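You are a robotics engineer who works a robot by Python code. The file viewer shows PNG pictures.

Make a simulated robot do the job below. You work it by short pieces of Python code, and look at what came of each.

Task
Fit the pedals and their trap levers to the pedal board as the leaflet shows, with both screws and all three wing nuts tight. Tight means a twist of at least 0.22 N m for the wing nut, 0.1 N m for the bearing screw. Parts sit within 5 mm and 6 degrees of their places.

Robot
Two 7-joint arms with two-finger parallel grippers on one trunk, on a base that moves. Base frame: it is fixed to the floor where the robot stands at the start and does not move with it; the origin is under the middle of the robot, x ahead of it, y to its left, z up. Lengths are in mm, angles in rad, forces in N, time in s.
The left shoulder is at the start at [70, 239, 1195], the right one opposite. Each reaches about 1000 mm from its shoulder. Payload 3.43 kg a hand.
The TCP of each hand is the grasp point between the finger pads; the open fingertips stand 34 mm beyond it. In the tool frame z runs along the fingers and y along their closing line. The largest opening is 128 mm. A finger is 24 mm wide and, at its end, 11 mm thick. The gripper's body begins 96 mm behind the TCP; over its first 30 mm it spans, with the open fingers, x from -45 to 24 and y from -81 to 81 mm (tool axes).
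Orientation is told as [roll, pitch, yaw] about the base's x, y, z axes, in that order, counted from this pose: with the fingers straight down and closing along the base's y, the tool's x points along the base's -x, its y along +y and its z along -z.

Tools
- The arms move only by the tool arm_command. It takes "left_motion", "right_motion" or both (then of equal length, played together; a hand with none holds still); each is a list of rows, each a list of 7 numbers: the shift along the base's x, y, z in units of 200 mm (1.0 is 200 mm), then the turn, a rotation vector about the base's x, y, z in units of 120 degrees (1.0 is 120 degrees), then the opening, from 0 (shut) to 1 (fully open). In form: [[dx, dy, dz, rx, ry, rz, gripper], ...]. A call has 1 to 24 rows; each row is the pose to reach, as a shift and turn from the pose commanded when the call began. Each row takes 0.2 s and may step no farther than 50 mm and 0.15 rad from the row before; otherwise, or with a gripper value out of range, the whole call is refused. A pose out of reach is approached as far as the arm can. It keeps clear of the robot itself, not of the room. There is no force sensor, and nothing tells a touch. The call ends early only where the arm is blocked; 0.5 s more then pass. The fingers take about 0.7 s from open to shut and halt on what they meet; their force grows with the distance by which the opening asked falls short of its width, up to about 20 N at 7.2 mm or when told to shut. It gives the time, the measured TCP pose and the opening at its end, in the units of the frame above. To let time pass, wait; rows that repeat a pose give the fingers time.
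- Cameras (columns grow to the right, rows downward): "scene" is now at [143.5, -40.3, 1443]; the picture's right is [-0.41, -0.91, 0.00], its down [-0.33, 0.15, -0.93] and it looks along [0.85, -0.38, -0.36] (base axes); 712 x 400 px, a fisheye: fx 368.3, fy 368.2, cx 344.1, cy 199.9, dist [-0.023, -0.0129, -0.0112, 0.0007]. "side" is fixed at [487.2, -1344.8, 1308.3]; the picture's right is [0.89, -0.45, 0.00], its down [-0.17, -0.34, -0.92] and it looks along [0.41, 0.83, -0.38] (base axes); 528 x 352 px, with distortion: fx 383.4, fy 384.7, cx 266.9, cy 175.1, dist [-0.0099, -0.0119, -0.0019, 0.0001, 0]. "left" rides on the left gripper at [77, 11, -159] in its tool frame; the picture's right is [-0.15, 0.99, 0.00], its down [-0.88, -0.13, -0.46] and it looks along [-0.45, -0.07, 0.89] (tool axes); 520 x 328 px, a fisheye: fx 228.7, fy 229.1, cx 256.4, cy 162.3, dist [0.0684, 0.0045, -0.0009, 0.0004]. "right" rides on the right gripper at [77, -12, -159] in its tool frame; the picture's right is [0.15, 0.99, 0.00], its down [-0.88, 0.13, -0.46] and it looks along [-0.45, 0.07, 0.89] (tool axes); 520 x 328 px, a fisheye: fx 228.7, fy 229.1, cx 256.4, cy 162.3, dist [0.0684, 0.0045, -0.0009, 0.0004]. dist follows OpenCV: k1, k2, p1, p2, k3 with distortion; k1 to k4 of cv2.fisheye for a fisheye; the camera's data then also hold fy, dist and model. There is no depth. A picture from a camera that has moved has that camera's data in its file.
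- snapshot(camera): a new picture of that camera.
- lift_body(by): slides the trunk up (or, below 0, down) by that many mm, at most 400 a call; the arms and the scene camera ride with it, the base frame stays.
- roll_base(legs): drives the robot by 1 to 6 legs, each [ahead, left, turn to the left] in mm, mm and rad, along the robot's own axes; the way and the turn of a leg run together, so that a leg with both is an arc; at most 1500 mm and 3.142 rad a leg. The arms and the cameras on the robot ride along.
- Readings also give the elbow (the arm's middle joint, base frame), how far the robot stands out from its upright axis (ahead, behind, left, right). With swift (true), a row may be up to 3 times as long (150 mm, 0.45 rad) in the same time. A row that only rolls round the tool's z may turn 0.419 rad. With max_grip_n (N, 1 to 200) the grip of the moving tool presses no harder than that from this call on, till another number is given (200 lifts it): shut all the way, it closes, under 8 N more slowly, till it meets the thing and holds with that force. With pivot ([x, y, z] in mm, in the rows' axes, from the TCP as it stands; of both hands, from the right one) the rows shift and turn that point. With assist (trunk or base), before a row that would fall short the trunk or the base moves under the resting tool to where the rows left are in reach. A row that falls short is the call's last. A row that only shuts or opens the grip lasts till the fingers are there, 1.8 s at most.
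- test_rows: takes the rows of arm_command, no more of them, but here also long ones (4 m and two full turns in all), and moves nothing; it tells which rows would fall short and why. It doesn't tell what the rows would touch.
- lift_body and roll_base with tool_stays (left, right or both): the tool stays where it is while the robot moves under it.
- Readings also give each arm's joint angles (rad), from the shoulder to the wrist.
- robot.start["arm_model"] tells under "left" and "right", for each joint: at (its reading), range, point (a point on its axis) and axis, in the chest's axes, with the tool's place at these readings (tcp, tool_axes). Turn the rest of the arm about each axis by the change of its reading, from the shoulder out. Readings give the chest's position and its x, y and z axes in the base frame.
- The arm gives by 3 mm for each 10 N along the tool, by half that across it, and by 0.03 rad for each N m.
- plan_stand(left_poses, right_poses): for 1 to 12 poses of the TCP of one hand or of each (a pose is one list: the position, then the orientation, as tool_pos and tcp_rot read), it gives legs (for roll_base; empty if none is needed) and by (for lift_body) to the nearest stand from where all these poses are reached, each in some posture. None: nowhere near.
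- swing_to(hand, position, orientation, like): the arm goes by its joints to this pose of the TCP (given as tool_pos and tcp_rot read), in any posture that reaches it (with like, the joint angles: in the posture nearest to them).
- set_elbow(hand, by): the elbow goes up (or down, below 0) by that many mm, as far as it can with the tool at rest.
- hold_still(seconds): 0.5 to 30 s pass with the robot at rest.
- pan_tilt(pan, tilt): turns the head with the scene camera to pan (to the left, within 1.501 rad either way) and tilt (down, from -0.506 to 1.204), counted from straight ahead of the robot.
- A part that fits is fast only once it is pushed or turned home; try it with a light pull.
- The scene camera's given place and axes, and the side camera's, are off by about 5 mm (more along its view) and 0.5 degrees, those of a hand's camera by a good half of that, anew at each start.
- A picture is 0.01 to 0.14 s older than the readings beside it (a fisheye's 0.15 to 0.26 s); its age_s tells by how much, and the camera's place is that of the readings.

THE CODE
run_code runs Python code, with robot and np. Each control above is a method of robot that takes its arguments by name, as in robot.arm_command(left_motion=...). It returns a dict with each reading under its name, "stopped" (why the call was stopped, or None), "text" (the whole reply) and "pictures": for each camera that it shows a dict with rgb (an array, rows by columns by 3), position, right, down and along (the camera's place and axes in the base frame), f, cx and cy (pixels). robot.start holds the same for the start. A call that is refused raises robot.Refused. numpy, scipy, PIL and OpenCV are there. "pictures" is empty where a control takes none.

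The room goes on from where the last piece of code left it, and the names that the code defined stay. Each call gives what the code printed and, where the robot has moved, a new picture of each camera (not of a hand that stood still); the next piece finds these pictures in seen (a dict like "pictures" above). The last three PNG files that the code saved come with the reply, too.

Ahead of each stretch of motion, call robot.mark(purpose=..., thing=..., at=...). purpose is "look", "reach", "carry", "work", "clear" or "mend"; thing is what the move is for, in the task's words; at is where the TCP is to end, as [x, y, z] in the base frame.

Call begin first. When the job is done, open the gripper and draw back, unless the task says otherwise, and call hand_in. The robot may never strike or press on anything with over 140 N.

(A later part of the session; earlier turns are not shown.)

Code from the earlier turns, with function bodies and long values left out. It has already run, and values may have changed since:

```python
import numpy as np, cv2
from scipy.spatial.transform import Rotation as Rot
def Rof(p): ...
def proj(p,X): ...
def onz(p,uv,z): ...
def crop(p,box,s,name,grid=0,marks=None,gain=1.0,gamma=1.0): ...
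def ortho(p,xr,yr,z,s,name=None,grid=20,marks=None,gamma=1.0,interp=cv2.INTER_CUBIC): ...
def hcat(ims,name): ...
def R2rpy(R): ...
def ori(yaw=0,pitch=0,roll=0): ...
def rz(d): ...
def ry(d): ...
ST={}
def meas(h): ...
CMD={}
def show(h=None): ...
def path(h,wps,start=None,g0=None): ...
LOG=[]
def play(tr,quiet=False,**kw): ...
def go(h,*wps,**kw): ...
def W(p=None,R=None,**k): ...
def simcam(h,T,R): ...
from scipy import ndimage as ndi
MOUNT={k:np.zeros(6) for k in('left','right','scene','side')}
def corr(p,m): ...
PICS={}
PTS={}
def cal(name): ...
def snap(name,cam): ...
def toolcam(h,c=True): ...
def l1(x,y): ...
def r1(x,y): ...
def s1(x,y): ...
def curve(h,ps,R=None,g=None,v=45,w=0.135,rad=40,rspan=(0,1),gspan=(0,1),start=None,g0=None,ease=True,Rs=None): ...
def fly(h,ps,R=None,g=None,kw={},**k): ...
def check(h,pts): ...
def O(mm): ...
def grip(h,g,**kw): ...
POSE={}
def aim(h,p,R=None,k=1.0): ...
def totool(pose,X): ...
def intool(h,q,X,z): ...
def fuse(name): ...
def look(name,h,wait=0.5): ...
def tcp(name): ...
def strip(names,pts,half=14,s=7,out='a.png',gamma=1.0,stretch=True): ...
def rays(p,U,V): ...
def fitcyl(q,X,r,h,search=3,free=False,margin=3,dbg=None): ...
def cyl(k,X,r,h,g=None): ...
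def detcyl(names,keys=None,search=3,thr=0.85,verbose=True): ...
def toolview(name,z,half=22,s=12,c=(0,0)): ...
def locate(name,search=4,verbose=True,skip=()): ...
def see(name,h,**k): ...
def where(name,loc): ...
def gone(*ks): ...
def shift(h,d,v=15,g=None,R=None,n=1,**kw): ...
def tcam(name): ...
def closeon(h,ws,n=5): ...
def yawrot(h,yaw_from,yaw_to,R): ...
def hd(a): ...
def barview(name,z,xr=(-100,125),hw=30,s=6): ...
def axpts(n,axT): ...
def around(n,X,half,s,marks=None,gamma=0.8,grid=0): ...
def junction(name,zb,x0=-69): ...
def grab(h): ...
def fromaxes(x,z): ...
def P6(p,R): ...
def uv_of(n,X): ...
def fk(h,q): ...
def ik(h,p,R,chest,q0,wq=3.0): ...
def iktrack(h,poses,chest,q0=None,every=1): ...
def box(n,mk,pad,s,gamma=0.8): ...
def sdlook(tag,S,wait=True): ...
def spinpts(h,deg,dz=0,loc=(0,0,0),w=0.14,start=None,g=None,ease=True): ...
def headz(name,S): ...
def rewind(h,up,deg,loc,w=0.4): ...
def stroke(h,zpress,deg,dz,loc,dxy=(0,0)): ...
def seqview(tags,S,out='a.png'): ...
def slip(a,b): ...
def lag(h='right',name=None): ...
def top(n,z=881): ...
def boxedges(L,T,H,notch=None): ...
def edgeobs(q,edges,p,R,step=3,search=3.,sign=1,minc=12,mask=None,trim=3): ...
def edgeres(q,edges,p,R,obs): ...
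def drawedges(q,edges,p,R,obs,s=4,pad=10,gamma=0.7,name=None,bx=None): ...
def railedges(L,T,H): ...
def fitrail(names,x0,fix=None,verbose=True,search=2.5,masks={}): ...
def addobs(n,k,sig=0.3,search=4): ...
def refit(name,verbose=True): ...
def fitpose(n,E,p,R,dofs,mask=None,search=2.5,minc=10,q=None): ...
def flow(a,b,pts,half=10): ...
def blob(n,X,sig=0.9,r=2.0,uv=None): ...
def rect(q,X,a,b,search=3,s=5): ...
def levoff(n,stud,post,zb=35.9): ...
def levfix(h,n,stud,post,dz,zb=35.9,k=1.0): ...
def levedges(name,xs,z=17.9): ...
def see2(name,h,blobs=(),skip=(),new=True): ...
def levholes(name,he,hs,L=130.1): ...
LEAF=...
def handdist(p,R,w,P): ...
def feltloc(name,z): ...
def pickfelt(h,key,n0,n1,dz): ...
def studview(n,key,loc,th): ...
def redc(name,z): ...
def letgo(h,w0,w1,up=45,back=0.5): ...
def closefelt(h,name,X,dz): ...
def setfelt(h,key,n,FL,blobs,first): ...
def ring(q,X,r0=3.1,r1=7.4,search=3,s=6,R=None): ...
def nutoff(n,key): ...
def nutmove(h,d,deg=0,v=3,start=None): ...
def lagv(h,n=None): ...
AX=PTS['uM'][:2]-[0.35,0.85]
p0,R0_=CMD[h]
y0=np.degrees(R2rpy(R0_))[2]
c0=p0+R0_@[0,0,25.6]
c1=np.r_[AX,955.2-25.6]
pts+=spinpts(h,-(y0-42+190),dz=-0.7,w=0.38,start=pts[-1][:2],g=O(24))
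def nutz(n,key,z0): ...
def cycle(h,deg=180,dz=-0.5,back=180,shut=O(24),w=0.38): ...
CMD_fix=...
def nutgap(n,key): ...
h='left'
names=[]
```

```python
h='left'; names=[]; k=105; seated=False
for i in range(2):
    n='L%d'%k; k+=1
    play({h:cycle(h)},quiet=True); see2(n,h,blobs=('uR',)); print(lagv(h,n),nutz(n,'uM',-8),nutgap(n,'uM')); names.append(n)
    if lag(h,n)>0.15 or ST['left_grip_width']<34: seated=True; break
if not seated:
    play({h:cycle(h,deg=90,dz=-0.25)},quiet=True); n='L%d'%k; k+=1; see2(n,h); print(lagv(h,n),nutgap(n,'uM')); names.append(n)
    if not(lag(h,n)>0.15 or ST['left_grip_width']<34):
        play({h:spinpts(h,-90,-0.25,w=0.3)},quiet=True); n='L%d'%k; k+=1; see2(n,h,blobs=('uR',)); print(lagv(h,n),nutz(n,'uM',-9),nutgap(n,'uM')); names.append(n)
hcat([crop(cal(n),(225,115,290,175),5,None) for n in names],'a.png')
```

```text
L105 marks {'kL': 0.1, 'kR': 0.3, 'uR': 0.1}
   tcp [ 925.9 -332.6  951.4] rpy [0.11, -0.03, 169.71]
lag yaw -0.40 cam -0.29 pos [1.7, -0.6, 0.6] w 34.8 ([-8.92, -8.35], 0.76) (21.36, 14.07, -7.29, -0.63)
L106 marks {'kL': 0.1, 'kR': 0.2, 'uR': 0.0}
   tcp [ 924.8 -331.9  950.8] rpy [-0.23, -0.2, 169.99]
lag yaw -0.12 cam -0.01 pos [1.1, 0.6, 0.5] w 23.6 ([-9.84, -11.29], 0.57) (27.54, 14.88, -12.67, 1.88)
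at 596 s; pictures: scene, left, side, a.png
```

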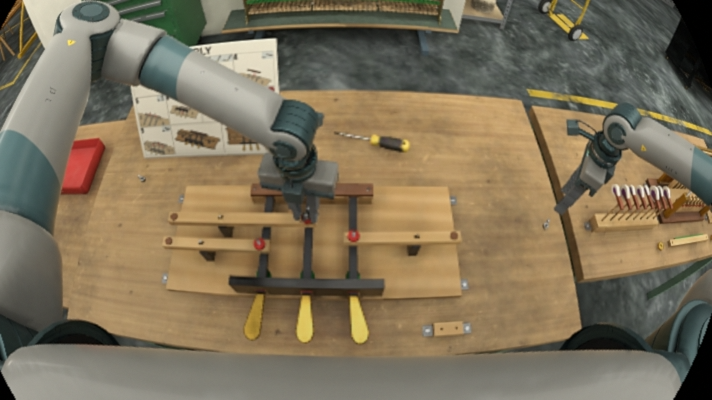

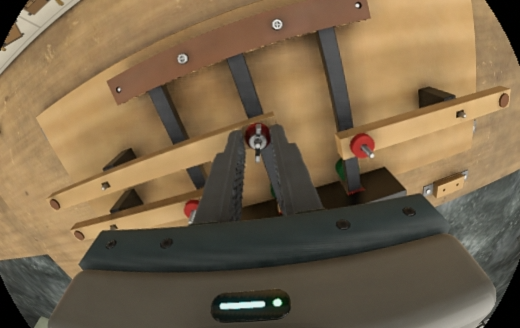

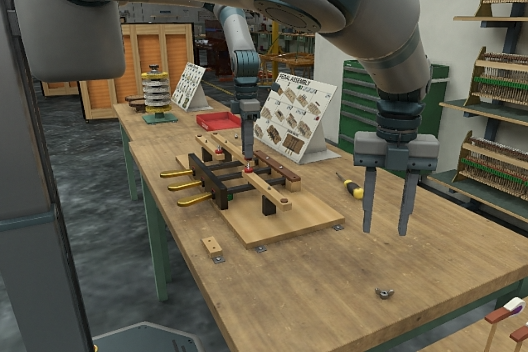

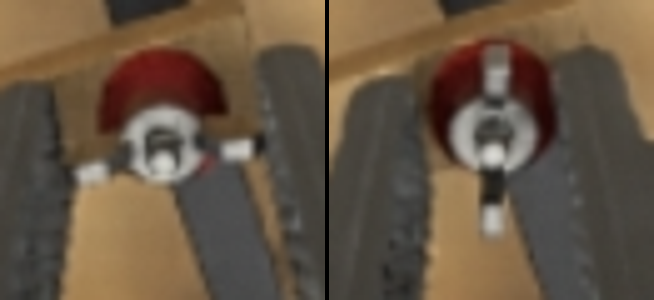

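```python
def wingang(n,key,zrel=-2.5):
    """heading of the wings in the base frame (deg, mod 180), from the bright wing tops"""
    q=cal(n); U=PTS[key]+[0,0,zrel]; g=ndi.gaussian_filter(q['rgb'][...,2].astype(np.float32),0.6); best=None
    a=np.radians(np.arange(0,180,0.5)); rr=np.arange(11.5,15.1,0.5); sc=[]
    for t in a:
        P=U+np.concatenate([rr,-rr])[:,None]*[np.cos(t),np.sin(t),0]; uv=proj(q,P); v=ndi.map_coordinates(g,uv.T[::-1],order=1); sc.append(np.sqrt(v[:len(rr)].mean()*v[len(rr):].mean()))
    sc=np.array(sc); i=int(np.argmax(ndi.gaussian_filter1d(sc,6,mode='wrap'))); return round(float(np.degrees(a[i])),1)
def yawof(h): return round(float(np.degrees(R2rpy(CMD[h][1]))[2]),1)
print([(n,wingang(n,'uM')) for n in('L104','L105','L106')])
h='left'; p,R=CMD[h]
play({h:[(p,R,O(18)),(p,R,0)]},quiet=True); k=107; names=[]
for deg in(12,12,12,8,8):
    play({h:spinpts(h,-deg,0,w=0.06)},quiet=True); n='L%d'%k; k+=1; look(n,h); locate(n,verbose=False); names.append(n)
    print(n,'yaw',yawof(h),lagv(h,n),'wings',wingang(n,'uM'))
    if lag(h,n)>0.85: break
hcat([crop(cal(n),(228,112,288,172),4.4,None) for n in names],'a.png')
```

```text
[('L104', 80.0), ('L105', 81.0), ('L106', 160.0)]
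L107 yaw 158.0 lag yaw -0.21 cam -0.08 pos [0.8, 0.7, 0.7] w 13.8 wings 159.5
L108 yaw 146.0 lag yaw -0.01 cam 0.05 pos [0.6, 0.7, 0.6] w 13.9 wings 158.5
L109 yaw 134.0 lag yaw -0.10 cam 0.02 pos [0.8, 0.6, 0.6] w 13.5 wings 155.5
L110 yaw 126.0 lag yaw 0.22 cam 0.30 pos [0.9, 0.7, 0.6] w 13.5 wings 148.0
L111 yaw 118.0 lag yaw 0.20 cam 0.27 pos [1.0, 0.7, 0.6] w 13.5 wings 139.5
at 606 s; pictures: scene, left, side, a.png
```

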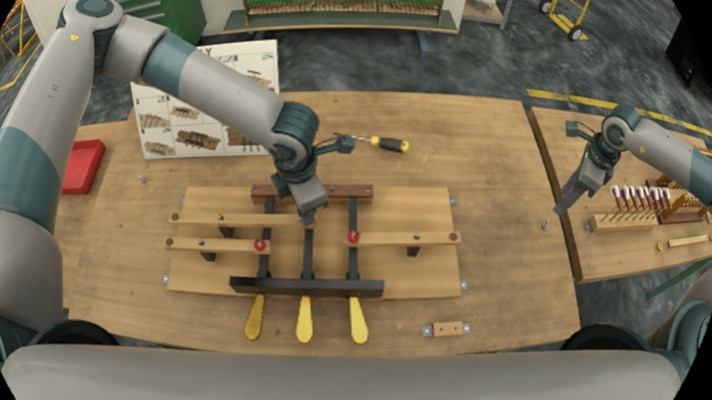

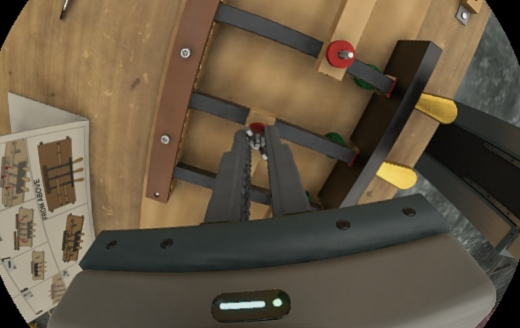

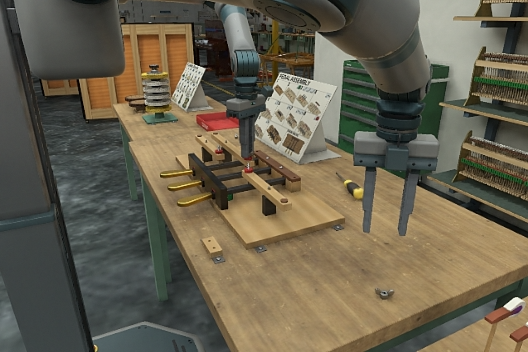

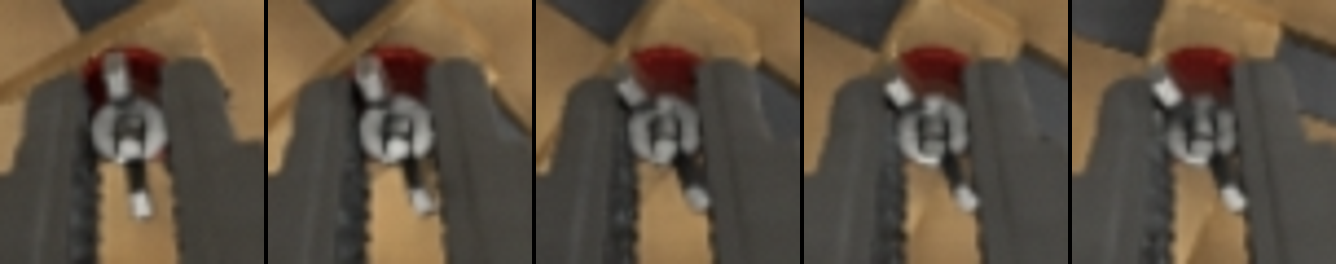

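```python
h='left'; names=[]
for deg in(9,9,9):
    play({h:spinpts(h,-deg,0,w=0.06)},quiet=True); n='L%d'%k; k+=1; look(n,h); locate(n,verbose=False); names.append(n)
    print(n,'yaw',yawof(h),lagv(h,n),'raw cam %.2f'%np.degrees(Rot.from_matrix((Rof(corr(PICS[n][1],MOUNT[h]))@Rof(toolcam(h)).T)@CMD[h][1].T).as_rotvec()[2]),'wings',wingang(n,'uM'),'q7',ST['left_joint angles'][6])
    if lag(h,n)>0.55 or ST['left_joint angles'][6]<-2.85: break
hcat([crop(cal(n),(228,112,288,172),6,None) for n in names],'a.png')
```

```text
L112 yaw 109.0 lag yaw 0.32 cam 0.39 pos [0.8, 0.6, 0.7] w 13.5 raw cam 0.38 wings 131.0 q7 -2.574
L113 yaw 100.0 lag yaw 0.10 cam 0.25 pos [1.0, 0.7, 0.6] w 13.5 raw cam 0.24 wings 122.0 q7 -2.724
L114 yaw 91.0 lag yaw 0.33 cam 0.41 pos [1.1, 0.6, 0.6] w 13.5 raw cam 0.40 wings 113.5 q7 -2.871
at 610 s; pictures: scene, left, side, a.png
```

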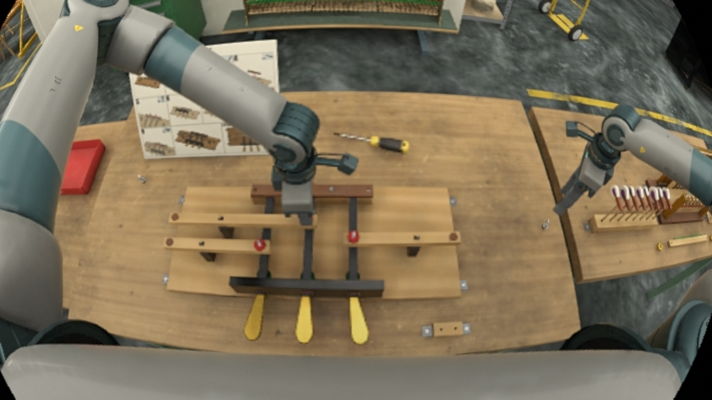

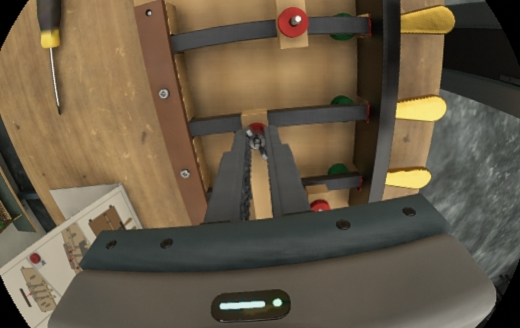

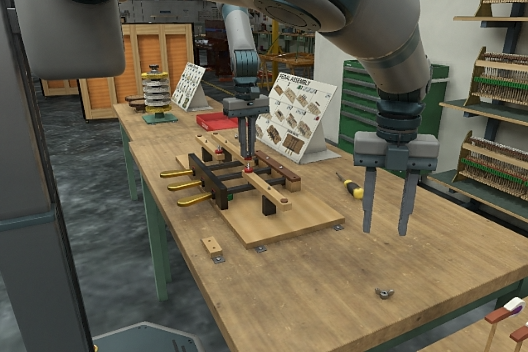

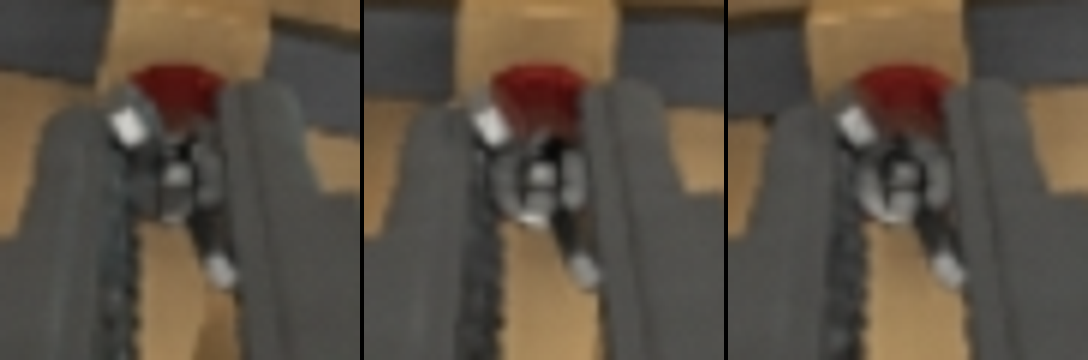

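```python
h='left'
def rawlag(h,n): return round(float(np.degrees(Rot.from_matrix((Rof(corr(PICS[n][1],MOUNT[h]))@Rof(toolcam(h)).T)@CMD[h][1].T).as_rotvec()[2])),2)
grip(h,O(45),quiet=True); look('L115',h); locate('L115',verbose=False); print('released',lagv(h,'L115'),rawlag(h,'L115'),'wings',wingang('L115','uM'),nutz('L115','uM',-9.5))
print([l for l in LOG[-1]['text'].split('\n') if 'allow' in l])
q=cal('L115'); crop(q,(215,100,300,185),8,'a.png')
```

```text
released lag yaw -0.07 cam 0.00 pos [-0.1, 1.0, 1.1] w 45.6 -0.01 wings 112.5 ([-13.14, -9.68], 0.43)
["left joints allow a turn about the tool's z of: [0.175, -6.283]"]
at 612 s; pictures: scene, left, side, a.png
```

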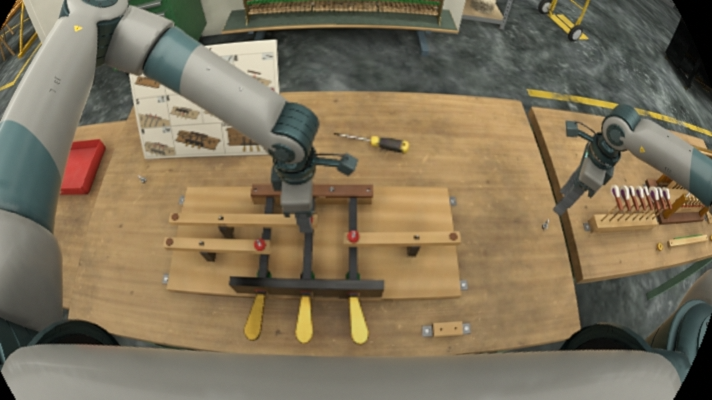

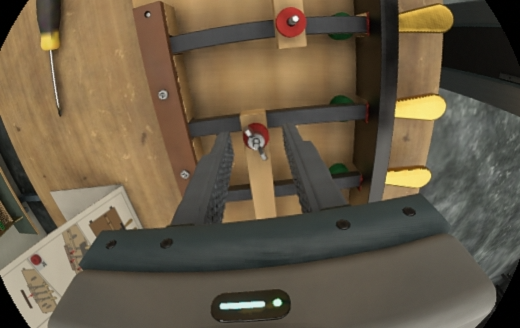

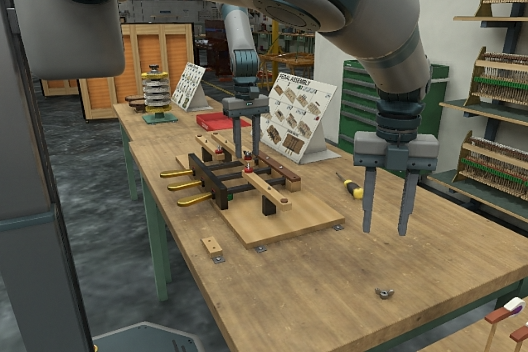

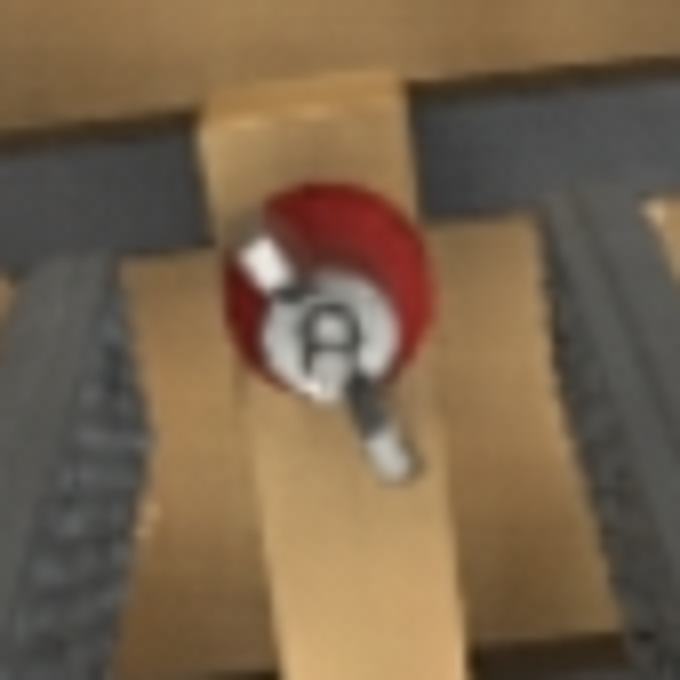

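```python
h='left'; p,R=CMD[h]
a=spinpts(h,184,0,w=0.4,g=O(45)); e=a[-1][:2]; a+=[(e[0],e[1],O(45)),(e[0],e[1],O(20)),(e[0],e[1],0)]
a+=spinpts(h,-22,0,w=0.08,start=e,g=0)
play({h:a},quiet=True); k=116; names=[]
for i in range(7):
    n='L%d'%k; k+=1; look(n,h); locate(n,verbose=False); names.append(n)
    print(n,'yaw',yawof(h),lagv(h,n),'raw',rawlag(h,n),'wings',wingang(n,'uM'))
    if rawlag(h,n)>0.62 or ST['left_grip_width']>15.5 or i==6: break
    play({h:spinpts(h,-18,0,w=0.08)},quiet=True)
hcat([crop(cal(n),(228,112,288,172),3.2,None) for n in names],'a.png')
```

```text
L116 yaw -107.0 lag yaw 0.03 cam 0.13 pos [0.5, 0.1, -0.3] w 13.6 raw 0.12 wings 96.0
L117 yaw -125.0 lag yaw 0.21 cam 0.30 pos [0.6, 0.0, -0.4] w 13.7 raw 0.29 wings 78.5
L118 yaw -143.0 lag yaw 0.16 cam 0.28 pos [0.7, -0.2, -0.4] w 13.7 raw 0.28 wings 60.5
L119 yaw -161.0 lag yaw 0.23 cam 0.34 pos [0.7, -0.2, -0.4] w 13.7 raw 0.33 wings 42.0
L120 yaw -179.0 lag yaw 1.15 cam 1.18 pos [0.7, -0.2, -0.4] w 14.3 raw 1.19 wings 26.5
at 624 s; pictures: scene, left, side, a.png
```

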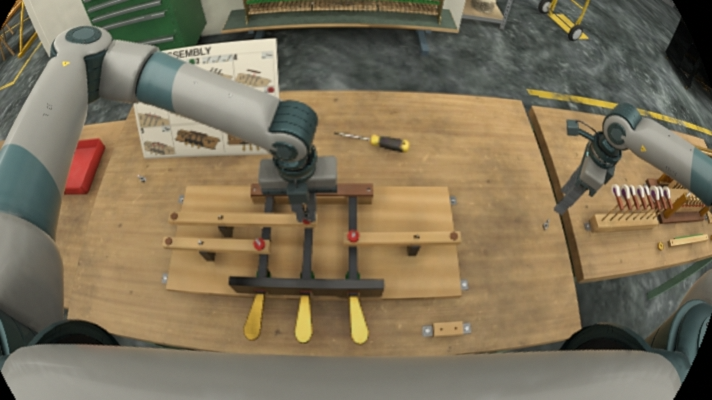

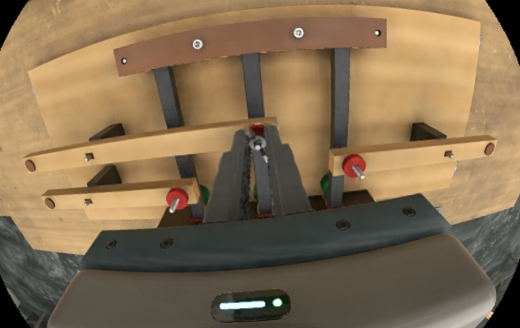

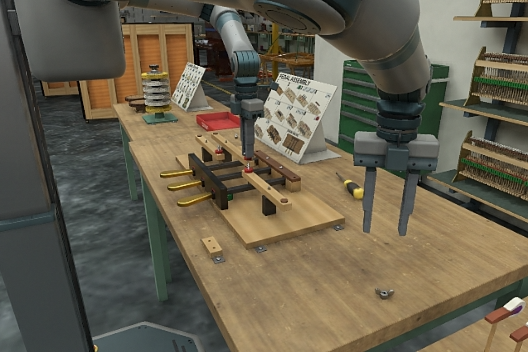

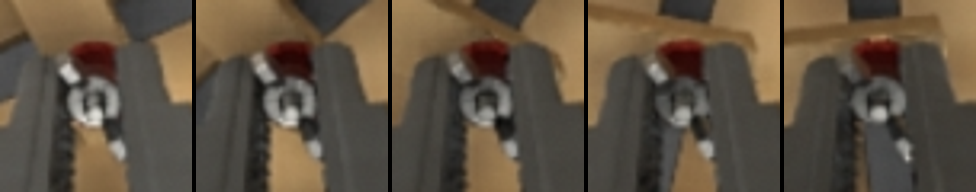

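```python
h='left'
robot.mark(purpose='clear',thing='wing nut (middle stud)',at=[925,-332,1000])
p,R=CMD[h]; play({h:[(p,rz(1.0)@R,O(18)),(p,rz(1.0)@R,O(40))]},quiet=True); look('L121',h); locate('L121',verbose=False); print('released',lagv(h,'L121'),'wings',wingang('L121','uM'),nutz('L121','uM',-9.5))
snap('R117','right')
ims=[]
for n,X in(('L74',[1087,163]),('L65',[1087,163]),('L90',[1087,163]),('R117',[942,-922]),('R18',[942,-922]),('R67',[942,-922])):
    Y,c=ring(cal(n),np.r_[X,827.7],search=6,R=ori(0)); print(n,Y,round(c,2))
    PTS['tmp']=np.r_[Y[:2],834.7+2.5]; print('   wings',wingang(n,'tmp'))
    ims.append(ortho(cal(n),(X[0]-22,X[0]+22),(X[1]-22,X[1]+22),827.7,5,None,grid=10,marks=[Y]))
PTS.pop('tmp'); hcat(ims,'a.png'); crop(cal('L121'),(215,100,300,185),7,'b.png')
```

```text
released lag yaw 0.04 cam 0.09 pos [-1.0, 0.6, 1.0] w 40.0 wings 27.0 ([-9.05, -8.92], 0.51)
L74 [1094.   170.   827.7] 0.24
   wings 50.5
L65 [1083.3  156.   827.7] 0.46
   wings 52.5
L90 [1094.   157.8  827.7] 0.42
   wings 45.0
R117 [ 941.8 -922.8  827.7] 0.87
   wings 145.0
R18 [ 941.7 -925.   827.7] 0.86
   wings 144.5
R67 [ 941.  -926.   827.7] 0.61
   wings 144.5
at 625 s; pictures: scene, left, side, a.png, b.png
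```

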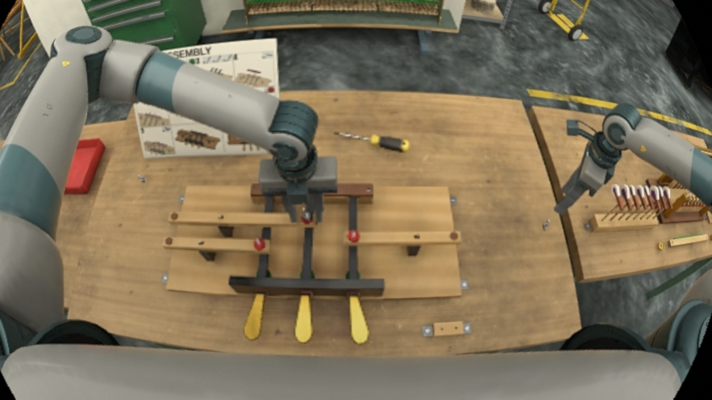

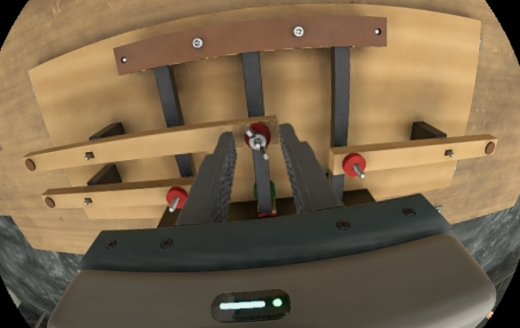

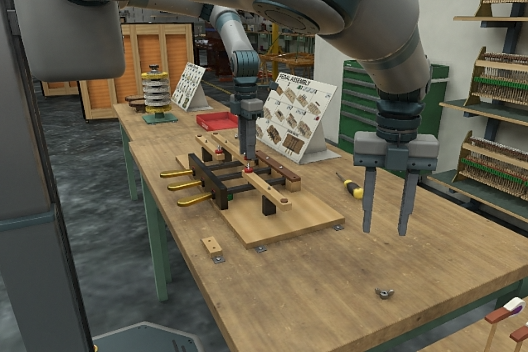

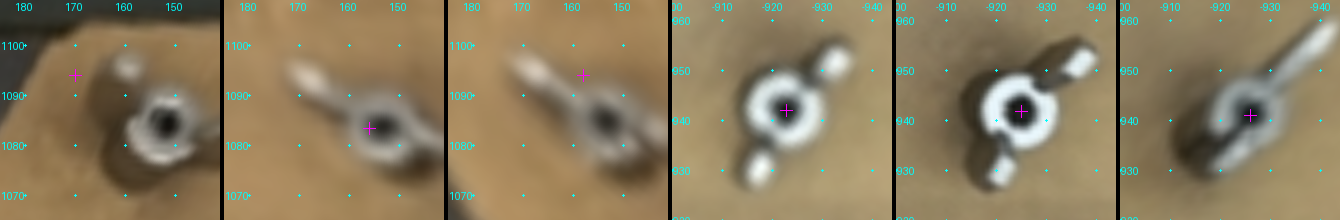

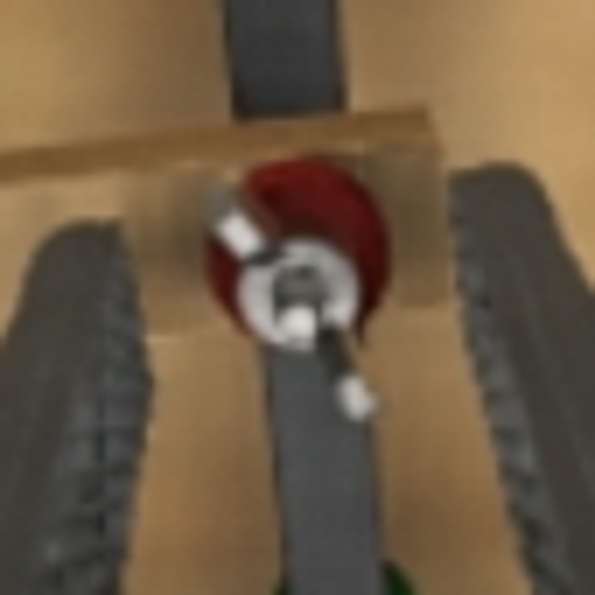

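```python
HZ=828.3
def findnut(n,X,ang,search=5):
    Y,c=ring(cal(n),np.r_[X[:2],HZ],search=search,s=8,R=ori(ang+90)); PTS['tmp']=np.r_[Y[:2],HZ+6.8+2.5]; a=wingang(n,'tmp'); PTS.pop('tmp'); print(n,'nut',Y.round(2).tolist(),round(c,2),'wings',a); return Y,a
for n in('L74','L65','L90'): findnut(n,np.array([1083.5,152.5]),50)
for n in('R117','R18'): findnut(n,np.array([941.5,-923.5]),145)
lp=curve('left',[CMD['left'][0]+[0,0,55],[1040,100,1000],[1083.7,152.6,930],[1083.7,152.6,878]],ori(50),O(36),rad=45,rspan=(0.1,0.85),Rs=yawrot('left',-178,50,ori(50)))
rp=curve('right',[[941.7,-923.2,940],[941.7,-923.2,878]],ori(-35.3),O(36),rad=30,rspan=(0,0.8))
print(len(lp),len(rp),'leaflet',np.min([handdist(p_,R_,40,LEAF) for p_,R_,g in lp],0))
if check('left',lp) and check('right',rp):
    robot.mark(purpose='reach',thing='wing nuts (left and right)',at=[1083.7,152.6,854.7])
    play({'left':lp,'right':rp}); look('L122','left'); snap('R118','right'); POSE['R118']=meas('right')
    N1,a1=findnut('L122',np.array([1083.5,152.5]),50); N3,a3=findnut('R118',np.array([941.5,-923.5]),145)
    hcat([crop(cal(n),(200,90,315,190),5.5,None,marks=proj(cal(n),[X])) for n,X in(('L122',N1),('R118',N3))],'a.png')
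```

```text
L74 nut [1083.42, 152.4, 828.3] 0.85 wings 65.5
L65 nut [1083.2, 152.92, 828.3] 0.79 wings 64.0
L90 nut [1084.16, 153.09, 828.3] 0.7 wings 64.5
R117 nut [941.9, -922.71, 828.3] 0.94 wings 145.0
R18 nut [941.61, -924.65, 828.3] 0.95 wings 144.5
35 14 leaflet [ 55.4  45.4  58.4  77.7 112.7 152.5]
35 rows: every row is in reach
14 rows: every row is in reach
left pos [1084.2  154.3  877.6] rpy [ 0.2 -0.1 50. ] w 36.9 q [1.25, 0.92, -1.89, 1.05, 1.69, -0.97, 1.0] elb [ 796.   156.1 1304.3]
   meas-cmd [ 0.5  1.7 -0.4] deg [0.15, 0.09, 0.02]
right pos [ 941.7 -924.4  878.2] rpy [  0.3   0.  -35.2] w 36.1 q [1.19, 1.21, -1.88, 1.65, -1.8, 0.92, -1.99] elb [  694.4 -1032.8  1327.9]
   meas-cmd [ 0.  -1.2  0.2] deg [0.23, -0.17, 0.12]
L122 nut [1083.79, 152.26, 828.3] 0.89 wings 65.0
R118 nut [941.33, -923.53, 828.3] 0.95 wings 144.0
at 635 s; pictures: scene, right, left, side, a.png
```

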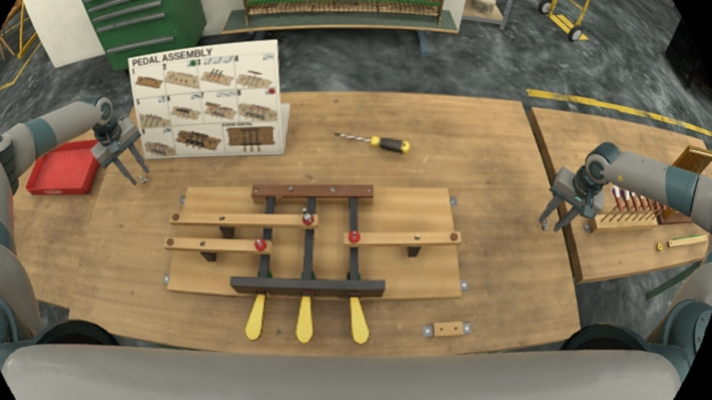

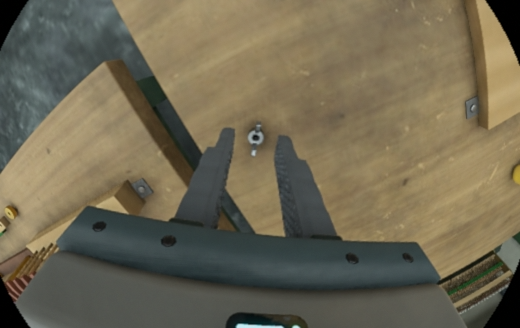

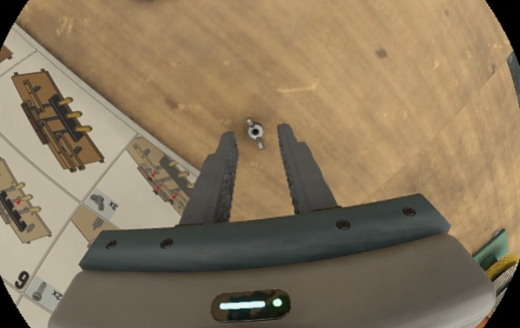

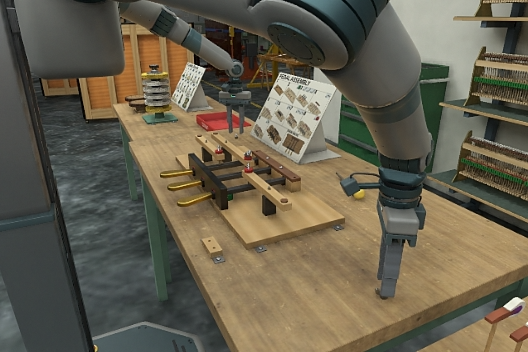

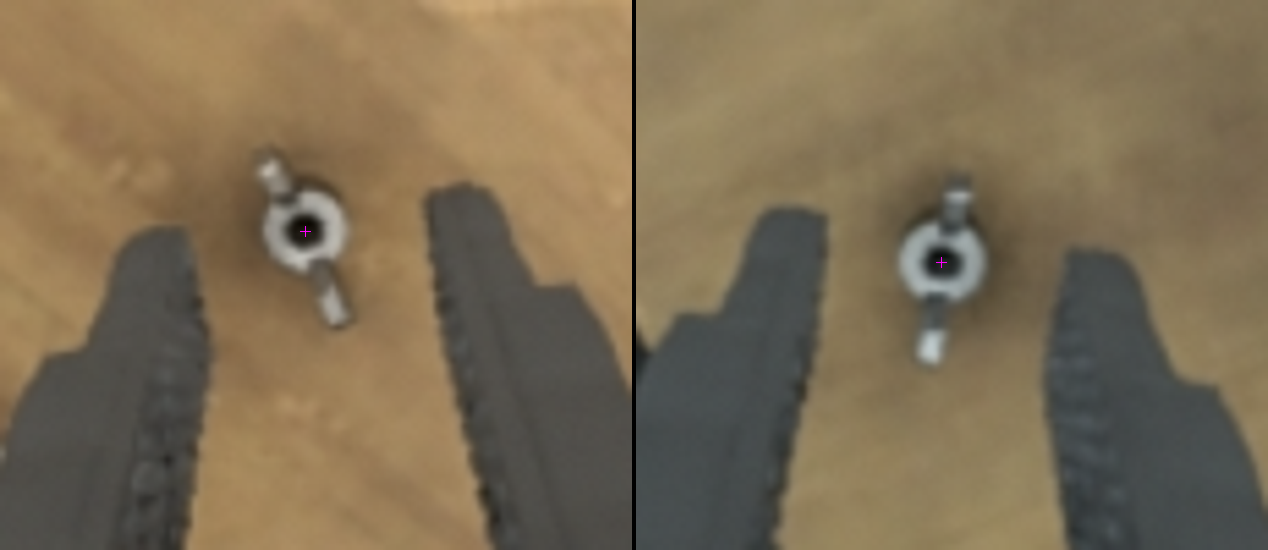

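```python
tr={}
for h,n,X,yw in(('left','L122',N1,65),('right','R118',N3,-36)):
    T,R=tcp(n); d=np.r_[X[:2],854.6]-T; d[2]=854.6-0.5*(T[2]+POSE[n][0][2]); print(h,d); tr[h]=path(h,[W(None,ori(yw),d=d,v=8,g=O(30))])
play(tr); look('L123','left'); snap('R119','right'); POSE['R119']=meas('right')
def nutloc(n,z=None):
    z=0.5*(POSE[n][0][2]+tcp(n)[0][2])-HZ if z is None else z
    X,c=ring(tcam(n),np.array([0,0,z]),search=4,s=10,R=rz(90)); print(n,'hub top in tool',X.round(2).tolist(),round(c,2)); return X,c
tr={}; ok=True
for h,n in(('left','L123'),('right','R119')):
    X,c=nutloc(n); ok&=bool(c>0.8 and abs(X[0])<3 and abs(X[1])<3)
    p,R=CMD[h]; p1=p+R@[X[0]*0.8,X[1],0]+[0,0,np.clip(26.2-X[2],-1.2,0.8)]; tr[h]=[(p1,R,O(w)) for w in(25,21,17,13,9,9,9)]
if ok:
    play(tr,max_grip_n=200,quiet=True); look('L124','left'); snap('R120','right'); POSE['R120']=meas('right'); show()
    NL,_=nutloc('L124'); NRt,_=nutloc('R120')
    hcat([toolview(n,26.3,s=7,half=24) for n in('L123','L124','R119','R120')],'a.png')
```

```text
left [ -0.7  -2.7 -22.8]
right [  0.5   0.3 -23.7]
left pos [1083.5  150.5  857.4] rpy [ 0.1 -0.1 65.1] w 29.9 q [1.21, 0.89, -1.88, 1.0, 1.7, -0.95, 1.25] elb [ 801.4  145.6 1287. ]
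   meas-cmd [0.5 0.6 2.2] deg [0.1, 0.08, 0.09]
right pos [ 941.  -924.3  854.7] rpy [  0.2   0.1 -36.1] w 30.3 q [1.14, 1.18, -1.88, 1.6, -1.8, 0.87, -1.98] elb [  700.5 -1023.1  1313.5]
   meas-cmd [-1.2 -1.4  0.4] deg [0.21, -0.01, -0.1]
L123 hub top in tool [-1.6, -0.2, 28.52] 0.95
R119 hub top in tool [0.1, -0.3, 25.4] 0.96
left pos [1083.6  152.6  855.4] rpy [ 0.1 -0.1 65.1] w 14.5 q [1.2, 0.89, -1.88, 1.0, 1.7, -0.94, 1.24] elb [ 802.7  147.1 1286.2]
right pos [ 941.  -924.5  855.7] rpy [  0.    0.2 -36.2] w 14.3 q [1.15, 1.18, -1.88, 1.6, -1.8, 0.88, -1.98] elb [  699.  -1025.3  1311.7]
L124 hub top in tool [-0.2, 0.0, 26.89] 0.93
R120 hub top in tool [-0.1, -0.1, 26.92] 0.77
at 639 s; pictures: scene, right, left, side, a.png
```

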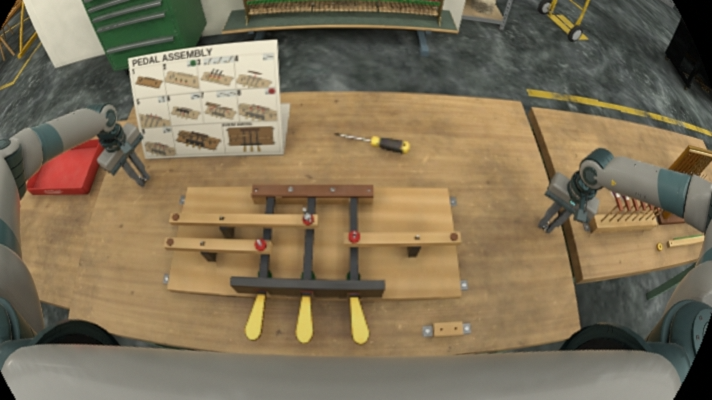

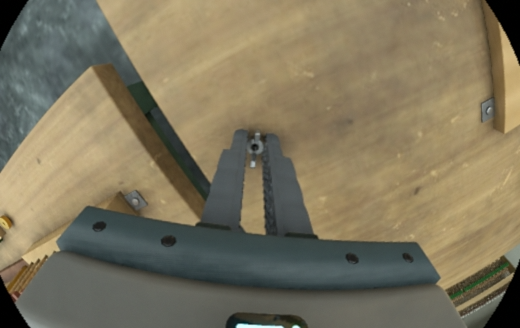

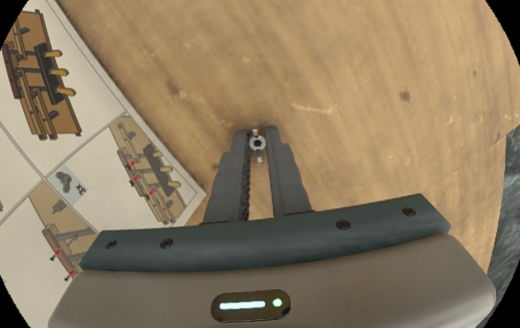

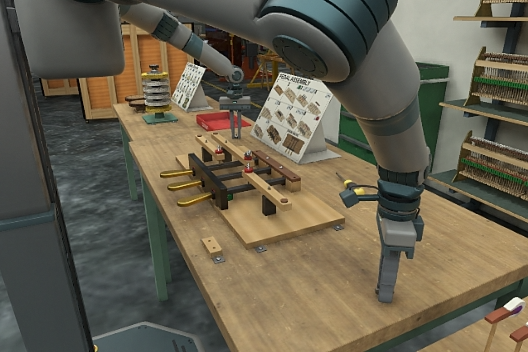

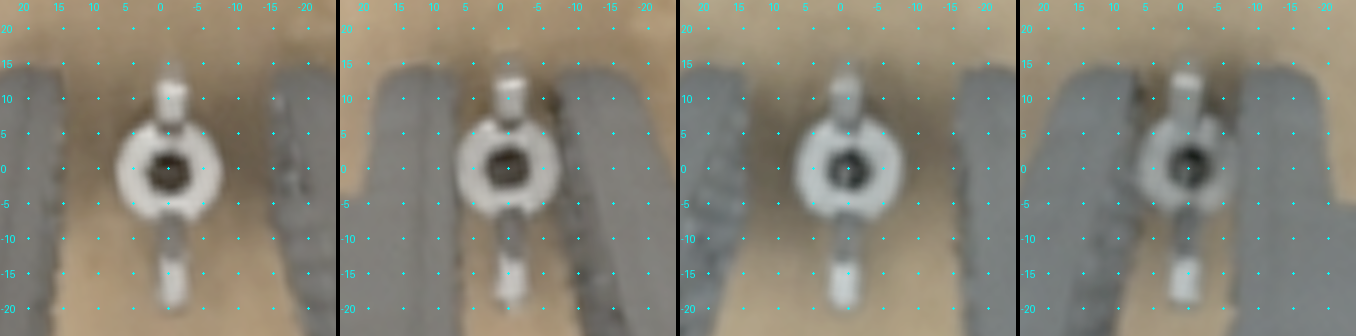

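```python
NUT={'left':np.array([-0.2,0.0,26.9]),'right':np.array([-0.05,-0.2,26.7])}; HH=8.6
Rt=ori(50); T=PTS['uR']-Rt@(NUT['right']+[0,0,HH])+[0,0.5,5.5]; print(T)
rp=curve('right',[CMD['right'][0]*[1,1,0]+[0,0,975],[T[0],T[1]-25,1005],T],Rt,rad=50,rspan=(0.1,0.85))
lp=curve('left',[CMD['left'][0]*[1,1,0]+[0,0,975],[880,-40,1005]],ori(70),rad=50,rspan=(0.2,1))
print(len(lp),len(rp),'leaflet',np.min([handdist(p_,R_,15,LEAF) for p_,R_,g in lp],0))
if check('left',lp) and check('right',rp):
    robot.mark(purpose='carry',thing='wing nut (right stud)',at=[884.7,-428.4,956])
    play({'left':lp,'right':rp}); see2('R121','right'); snap('L125','left'); POSE['L125']=meas('left')
    nutloc('R121',26.7); nutloc('L125',26.9); print(where('R121',NUT['right']+[0,0,HH])-PTS['uR'])
    q=cal('R121'); hcat([crop(q,(130,0,420,240),3.4,None,marks=proj(q,[PTS[k] for k in('uL','uM','uR','kL','kR','tR')])),toolview('R121',26.7,s=7,half=24)],'a.png')
```

```text
[ 884.5 -427.8  974. ]
11 17 leaflet [ 62.2  53.9  56.7  78.4 115.9 139.6]
11 rows: every row is in reach
17 rows: every row is in reach
left pos [ 879.2  -36.9 1006.2] rpy [-0.2 -0.1 69.8] w 14.5 q [1.5, 1.21, -2.0, 2.25, 1.21, -1.2, 2.34] elb [ 709.7  225.2 1374.4]
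   meas-cmd [-0.8  3.1  1.2] deg [-0.02, -0.23, -0.21]
right pos [ 883.6 -429.6  974.2] rpy [ 0.2 -0.2 50.1] w 14.3 q [1.33, 0.34, -1.87, 2.08, -1.97, 1.36, -2.2] elb [ 929.1 -758.1 1293.3]
   meas-cmd [-0.9 -1.8  0.2] deg [0.32, 0.03, 0.08]
R121 marks {'kR': 0.1}
   tcp [ 883.6 -429.3  973.4] rpy [0.21, -0.21, 50.02]
R121 hub top in tool [0.1, -0.1, 26.7] 0.91
L125 hub top in tool [-0.4, 0.1, 26.9] 0.86
[-0.9 -0.9  4.9]
at 644 s; pictures: scene, right, left, side, a.png
```

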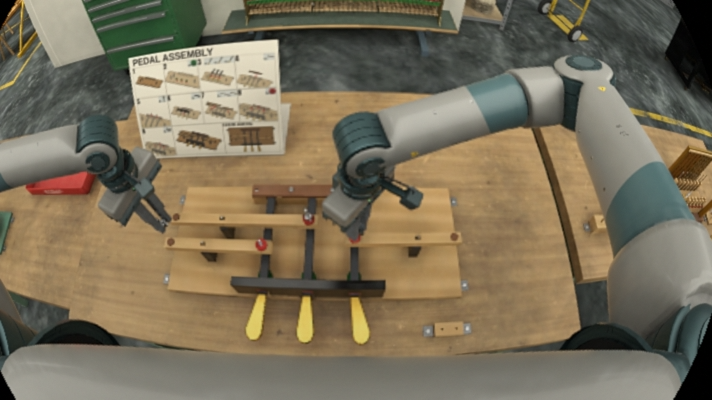

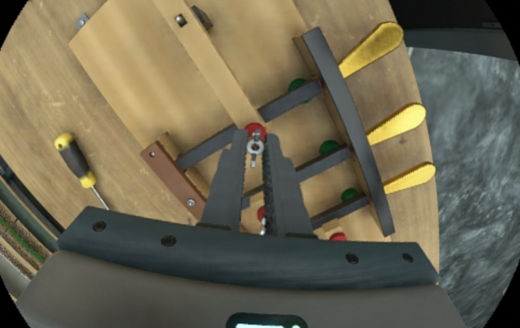

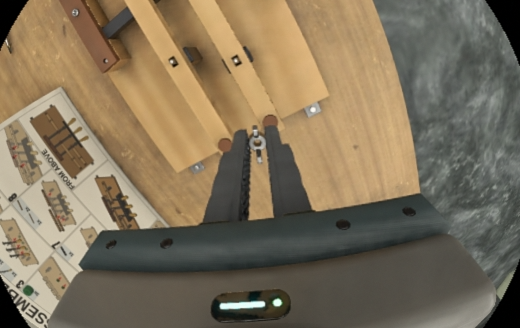

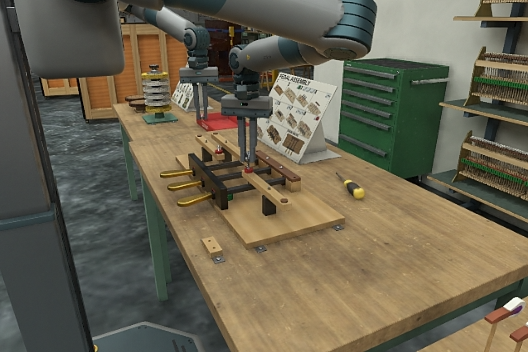

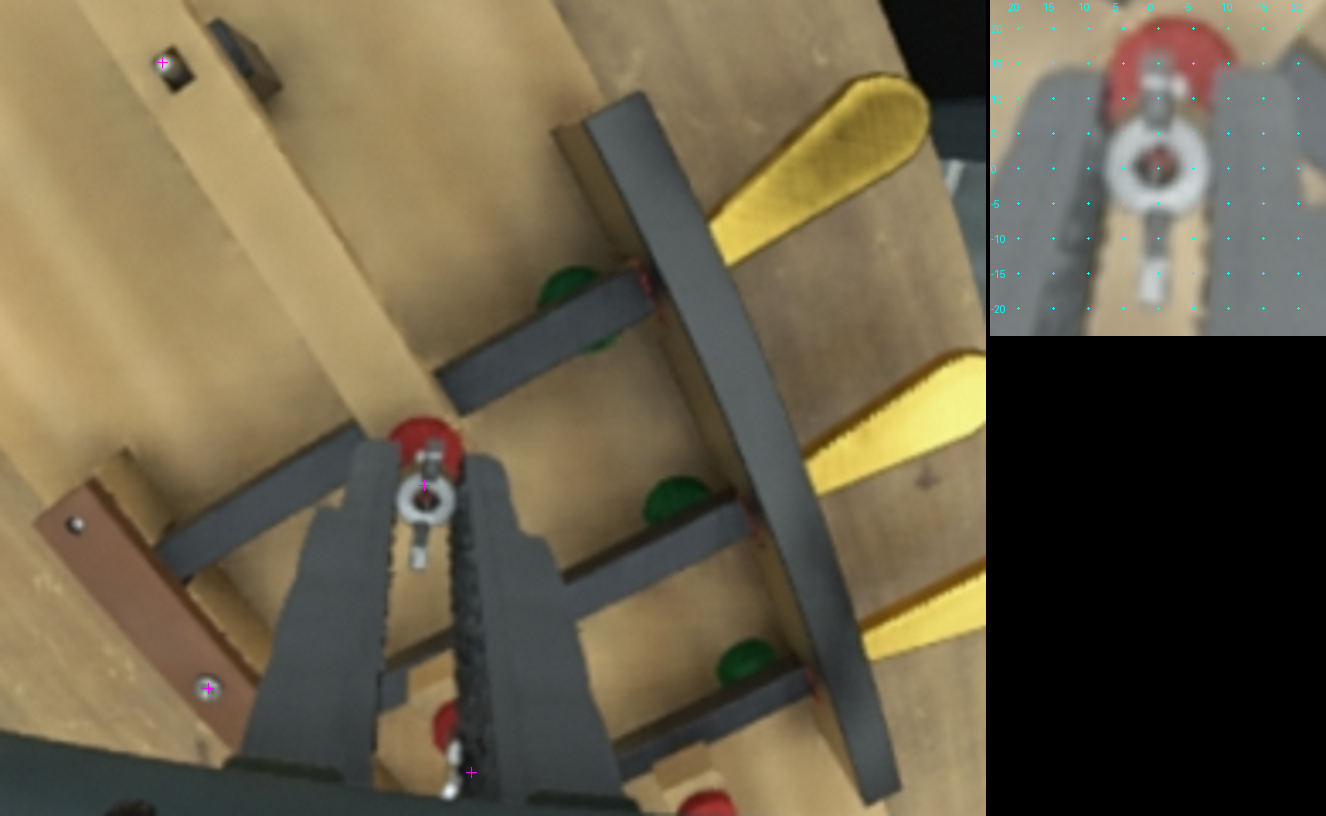

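```python
def nutoff2(h,n,key):
    e=where(n,NUT[h]+[0,0,HH])-PTS[key]; X,c=ring(tcam(n),NUT[h],search=3,s=10,R=rz(90)); print(n,'bottom-stud',e.round(2).tolist(),'in hand',(X-NUT[h]).round(2).tolist(),round(c,2),'true-cmd',(tcp(n)[0]-CMD[h][0]).round(1).tolist()); return e,X-NUT[h]
def startnut(h,key,first,k,blobs):
    P=h[0].upper(); OFF=[]
    see2(first,h,blobs=blobs,new=False); e,_=nutoff2(h,first,key); OFF.append(tcp(first)[0]-CMD[h][0])
    go(h,W(None,None,d=[-0.8*e[0],-0.8*e[1],2.0-e[2]],v=3),quiet=True); n=P+str(k); see2(n,h,blobs=blobs); e,s0=nutoff2(h,n,key); OFF.append(tcp(n)[0]-CMD[h][0]); names=[n]
    if np.hypot(*e[:2])<1.0:
        go(h,W(None,None,d=[-0.6*e[0],-0.6*e[1],-1],v=3),W(None,None,d=[0,0,-3.5-e[2]],v=2),quiet=True); n=P+str(k+1); see2(n,h,blobs=blobs); e,s=nutoff2(h,n,key); names.append(n); OFF.append(tcp(n)[0]-CMD[h][0])
        if e[2]<-3.2 and np.linalg.norm(s-s0)<0.5:
            go(h,W(None,None,d=[0,0,-14.3-e[2]],v=3),quiet=True); n=P+str(k+2); see2(n,h,blobs=blobs); e,s=nutoff2(h,n,key); names.append(n)
    hcat([toolview(n,NUT[h][2],s=8,half=24) for n in names],'a.png'); return e,np.mean(OFF,0)
e,OFFR=startnut('right','uR','R121',122,('tR',)); print(OFFR)
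```

```text
R121 marks {'kR': 0.2, 'tR': 0.1}
   tcp [ 883.5 -429.6  973.7] rpy [0.2, -0.2, 50.04]
R121 bottom-stud [-0.96, -1.16, 5.18] in hand [0.2, 0.1, 0.0] 0.91 true-cmd [-0.9, -1.8, -0.3]
R122 marks {'kR': 0.1, 'tR': 0.1}
   tcp [ 884.6 -428.5  970.4] rpy [0.21, -0.27, 50.12]
R122 bottom-stud [0.13, -0.01, 1.9] in hand [0.2, 0.2, 0.0] 0.91 true-cmd [-0.6, -1.6, -0.4]
R123 marks {'kR': 0.4, 'tR': 0.5}
   tcp [ 884.4 -428.4  963.5] rpy [0.19, -0.2, 50.13]
R123 bottom-stud [-0.07, 0.08, -5.03] in hand [-0.2, 0.2, 0.0] 0.81 true-cmd [-0.8, -1.5, -0.9]
R124 marks {'kR': 0.1, 'tR': 0.2}
   tcp [ 884.9 -428.6  954.5] rpy [0.26, -0.17, 50.07]
R124 bottom-stud [0.35, -0.11, -14.03] in hand [0.6, -0.0, 0.0] 0.78 true-cmd [-0.3, -1.7, -0.7]
[-0.8 -1.7 -0.6]
at 649 s; pictures: scene, right, side, a.png
```

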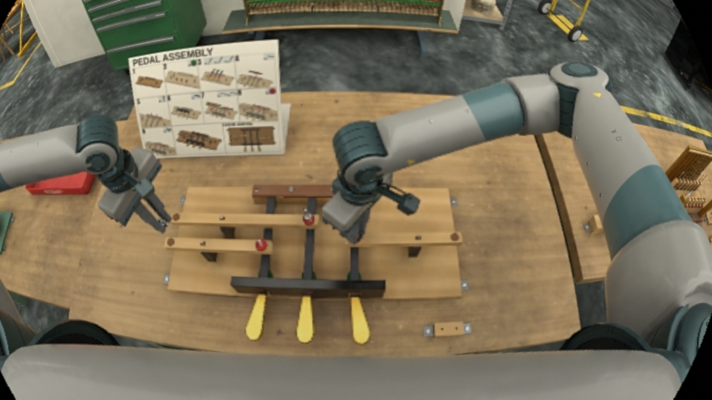

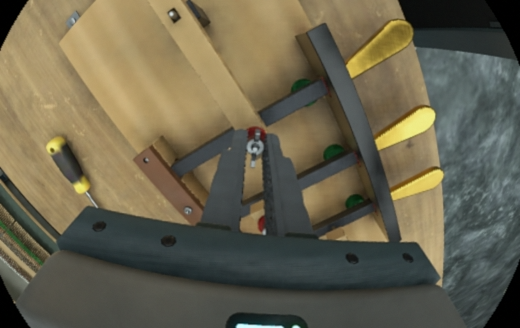

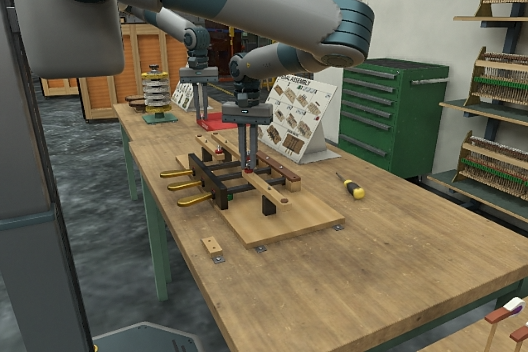

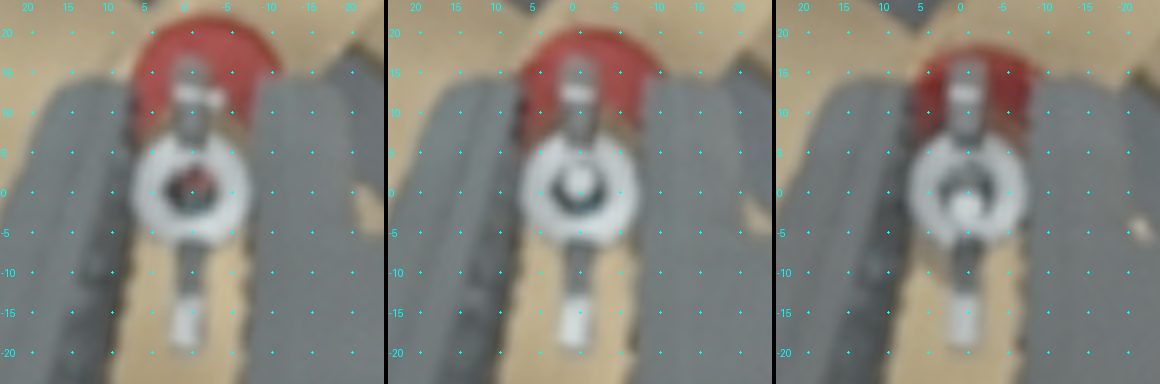

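```python
h='right'
go(h,W(None,None,d=[0,0,-2],v=2),quiet=True); see2('R125',h,blobs=('tR',)); e2,s=nutoff2(h,'R125','uR'); print(lagv(h,'R125'))
print('wing flow',flow('R124','R125',[(253,163),(258,134)],4))
if e2[2]>-15.4:
    robot.mark(purpose='work',thing='wing nut (right stud)',at=[884.7,-428.4,951])
    a=spinpts(h,-250,-0.7,w=0.36,g=O(5))
    if check(h,a):
        play({h:a},quiet=True); see2('R126',h); print(lagv(h,'R126'),'wings',wingang('R126','uR',1),nutz('R126','uR',-6),ST['right_joint angles'])
        crop(cal('R126'),(215,100,300,185),7,'a.png',marks=proj(cal('R126'),[PTS['uR']]))
```

```text
R125 marks {'kR': 0.1, 'tR': 0.1}
   tcp [ 884.9 -428.4  954.3] rpy [0.24, -0.17, 50.06]
R125 bottom-stud [0.39, 0.08, -14.16] in hand [0.5, -0.0, 0.0] 0.78 true-cmd [-0.3, -1.5, 1.2]
lag yaw 0.08 cam 0.06 pos [1.1, -0.5, 1.8] w 14.3
wing flow [(0.04, -0.21), (0.04, -0.01)]
14 rows: every row is in reach
R126 marks {'kL': 0.1, 'kR': 0.1}
   tcp [ 884.6 -428.1  952.7] rpy [0.09, -0.16, 160.11]
lag yaw 0.20 cam 0.11 pos [-1.1, -1.0, 1.4] w 14.4 wings 162.0 ([-11.34, -7.2], 0.45) [0.885, 0.358, -1.401, 2.037, -2.189, 1.759, 1.906]
at 653 s; pictures: scene, right, side, a.png
```

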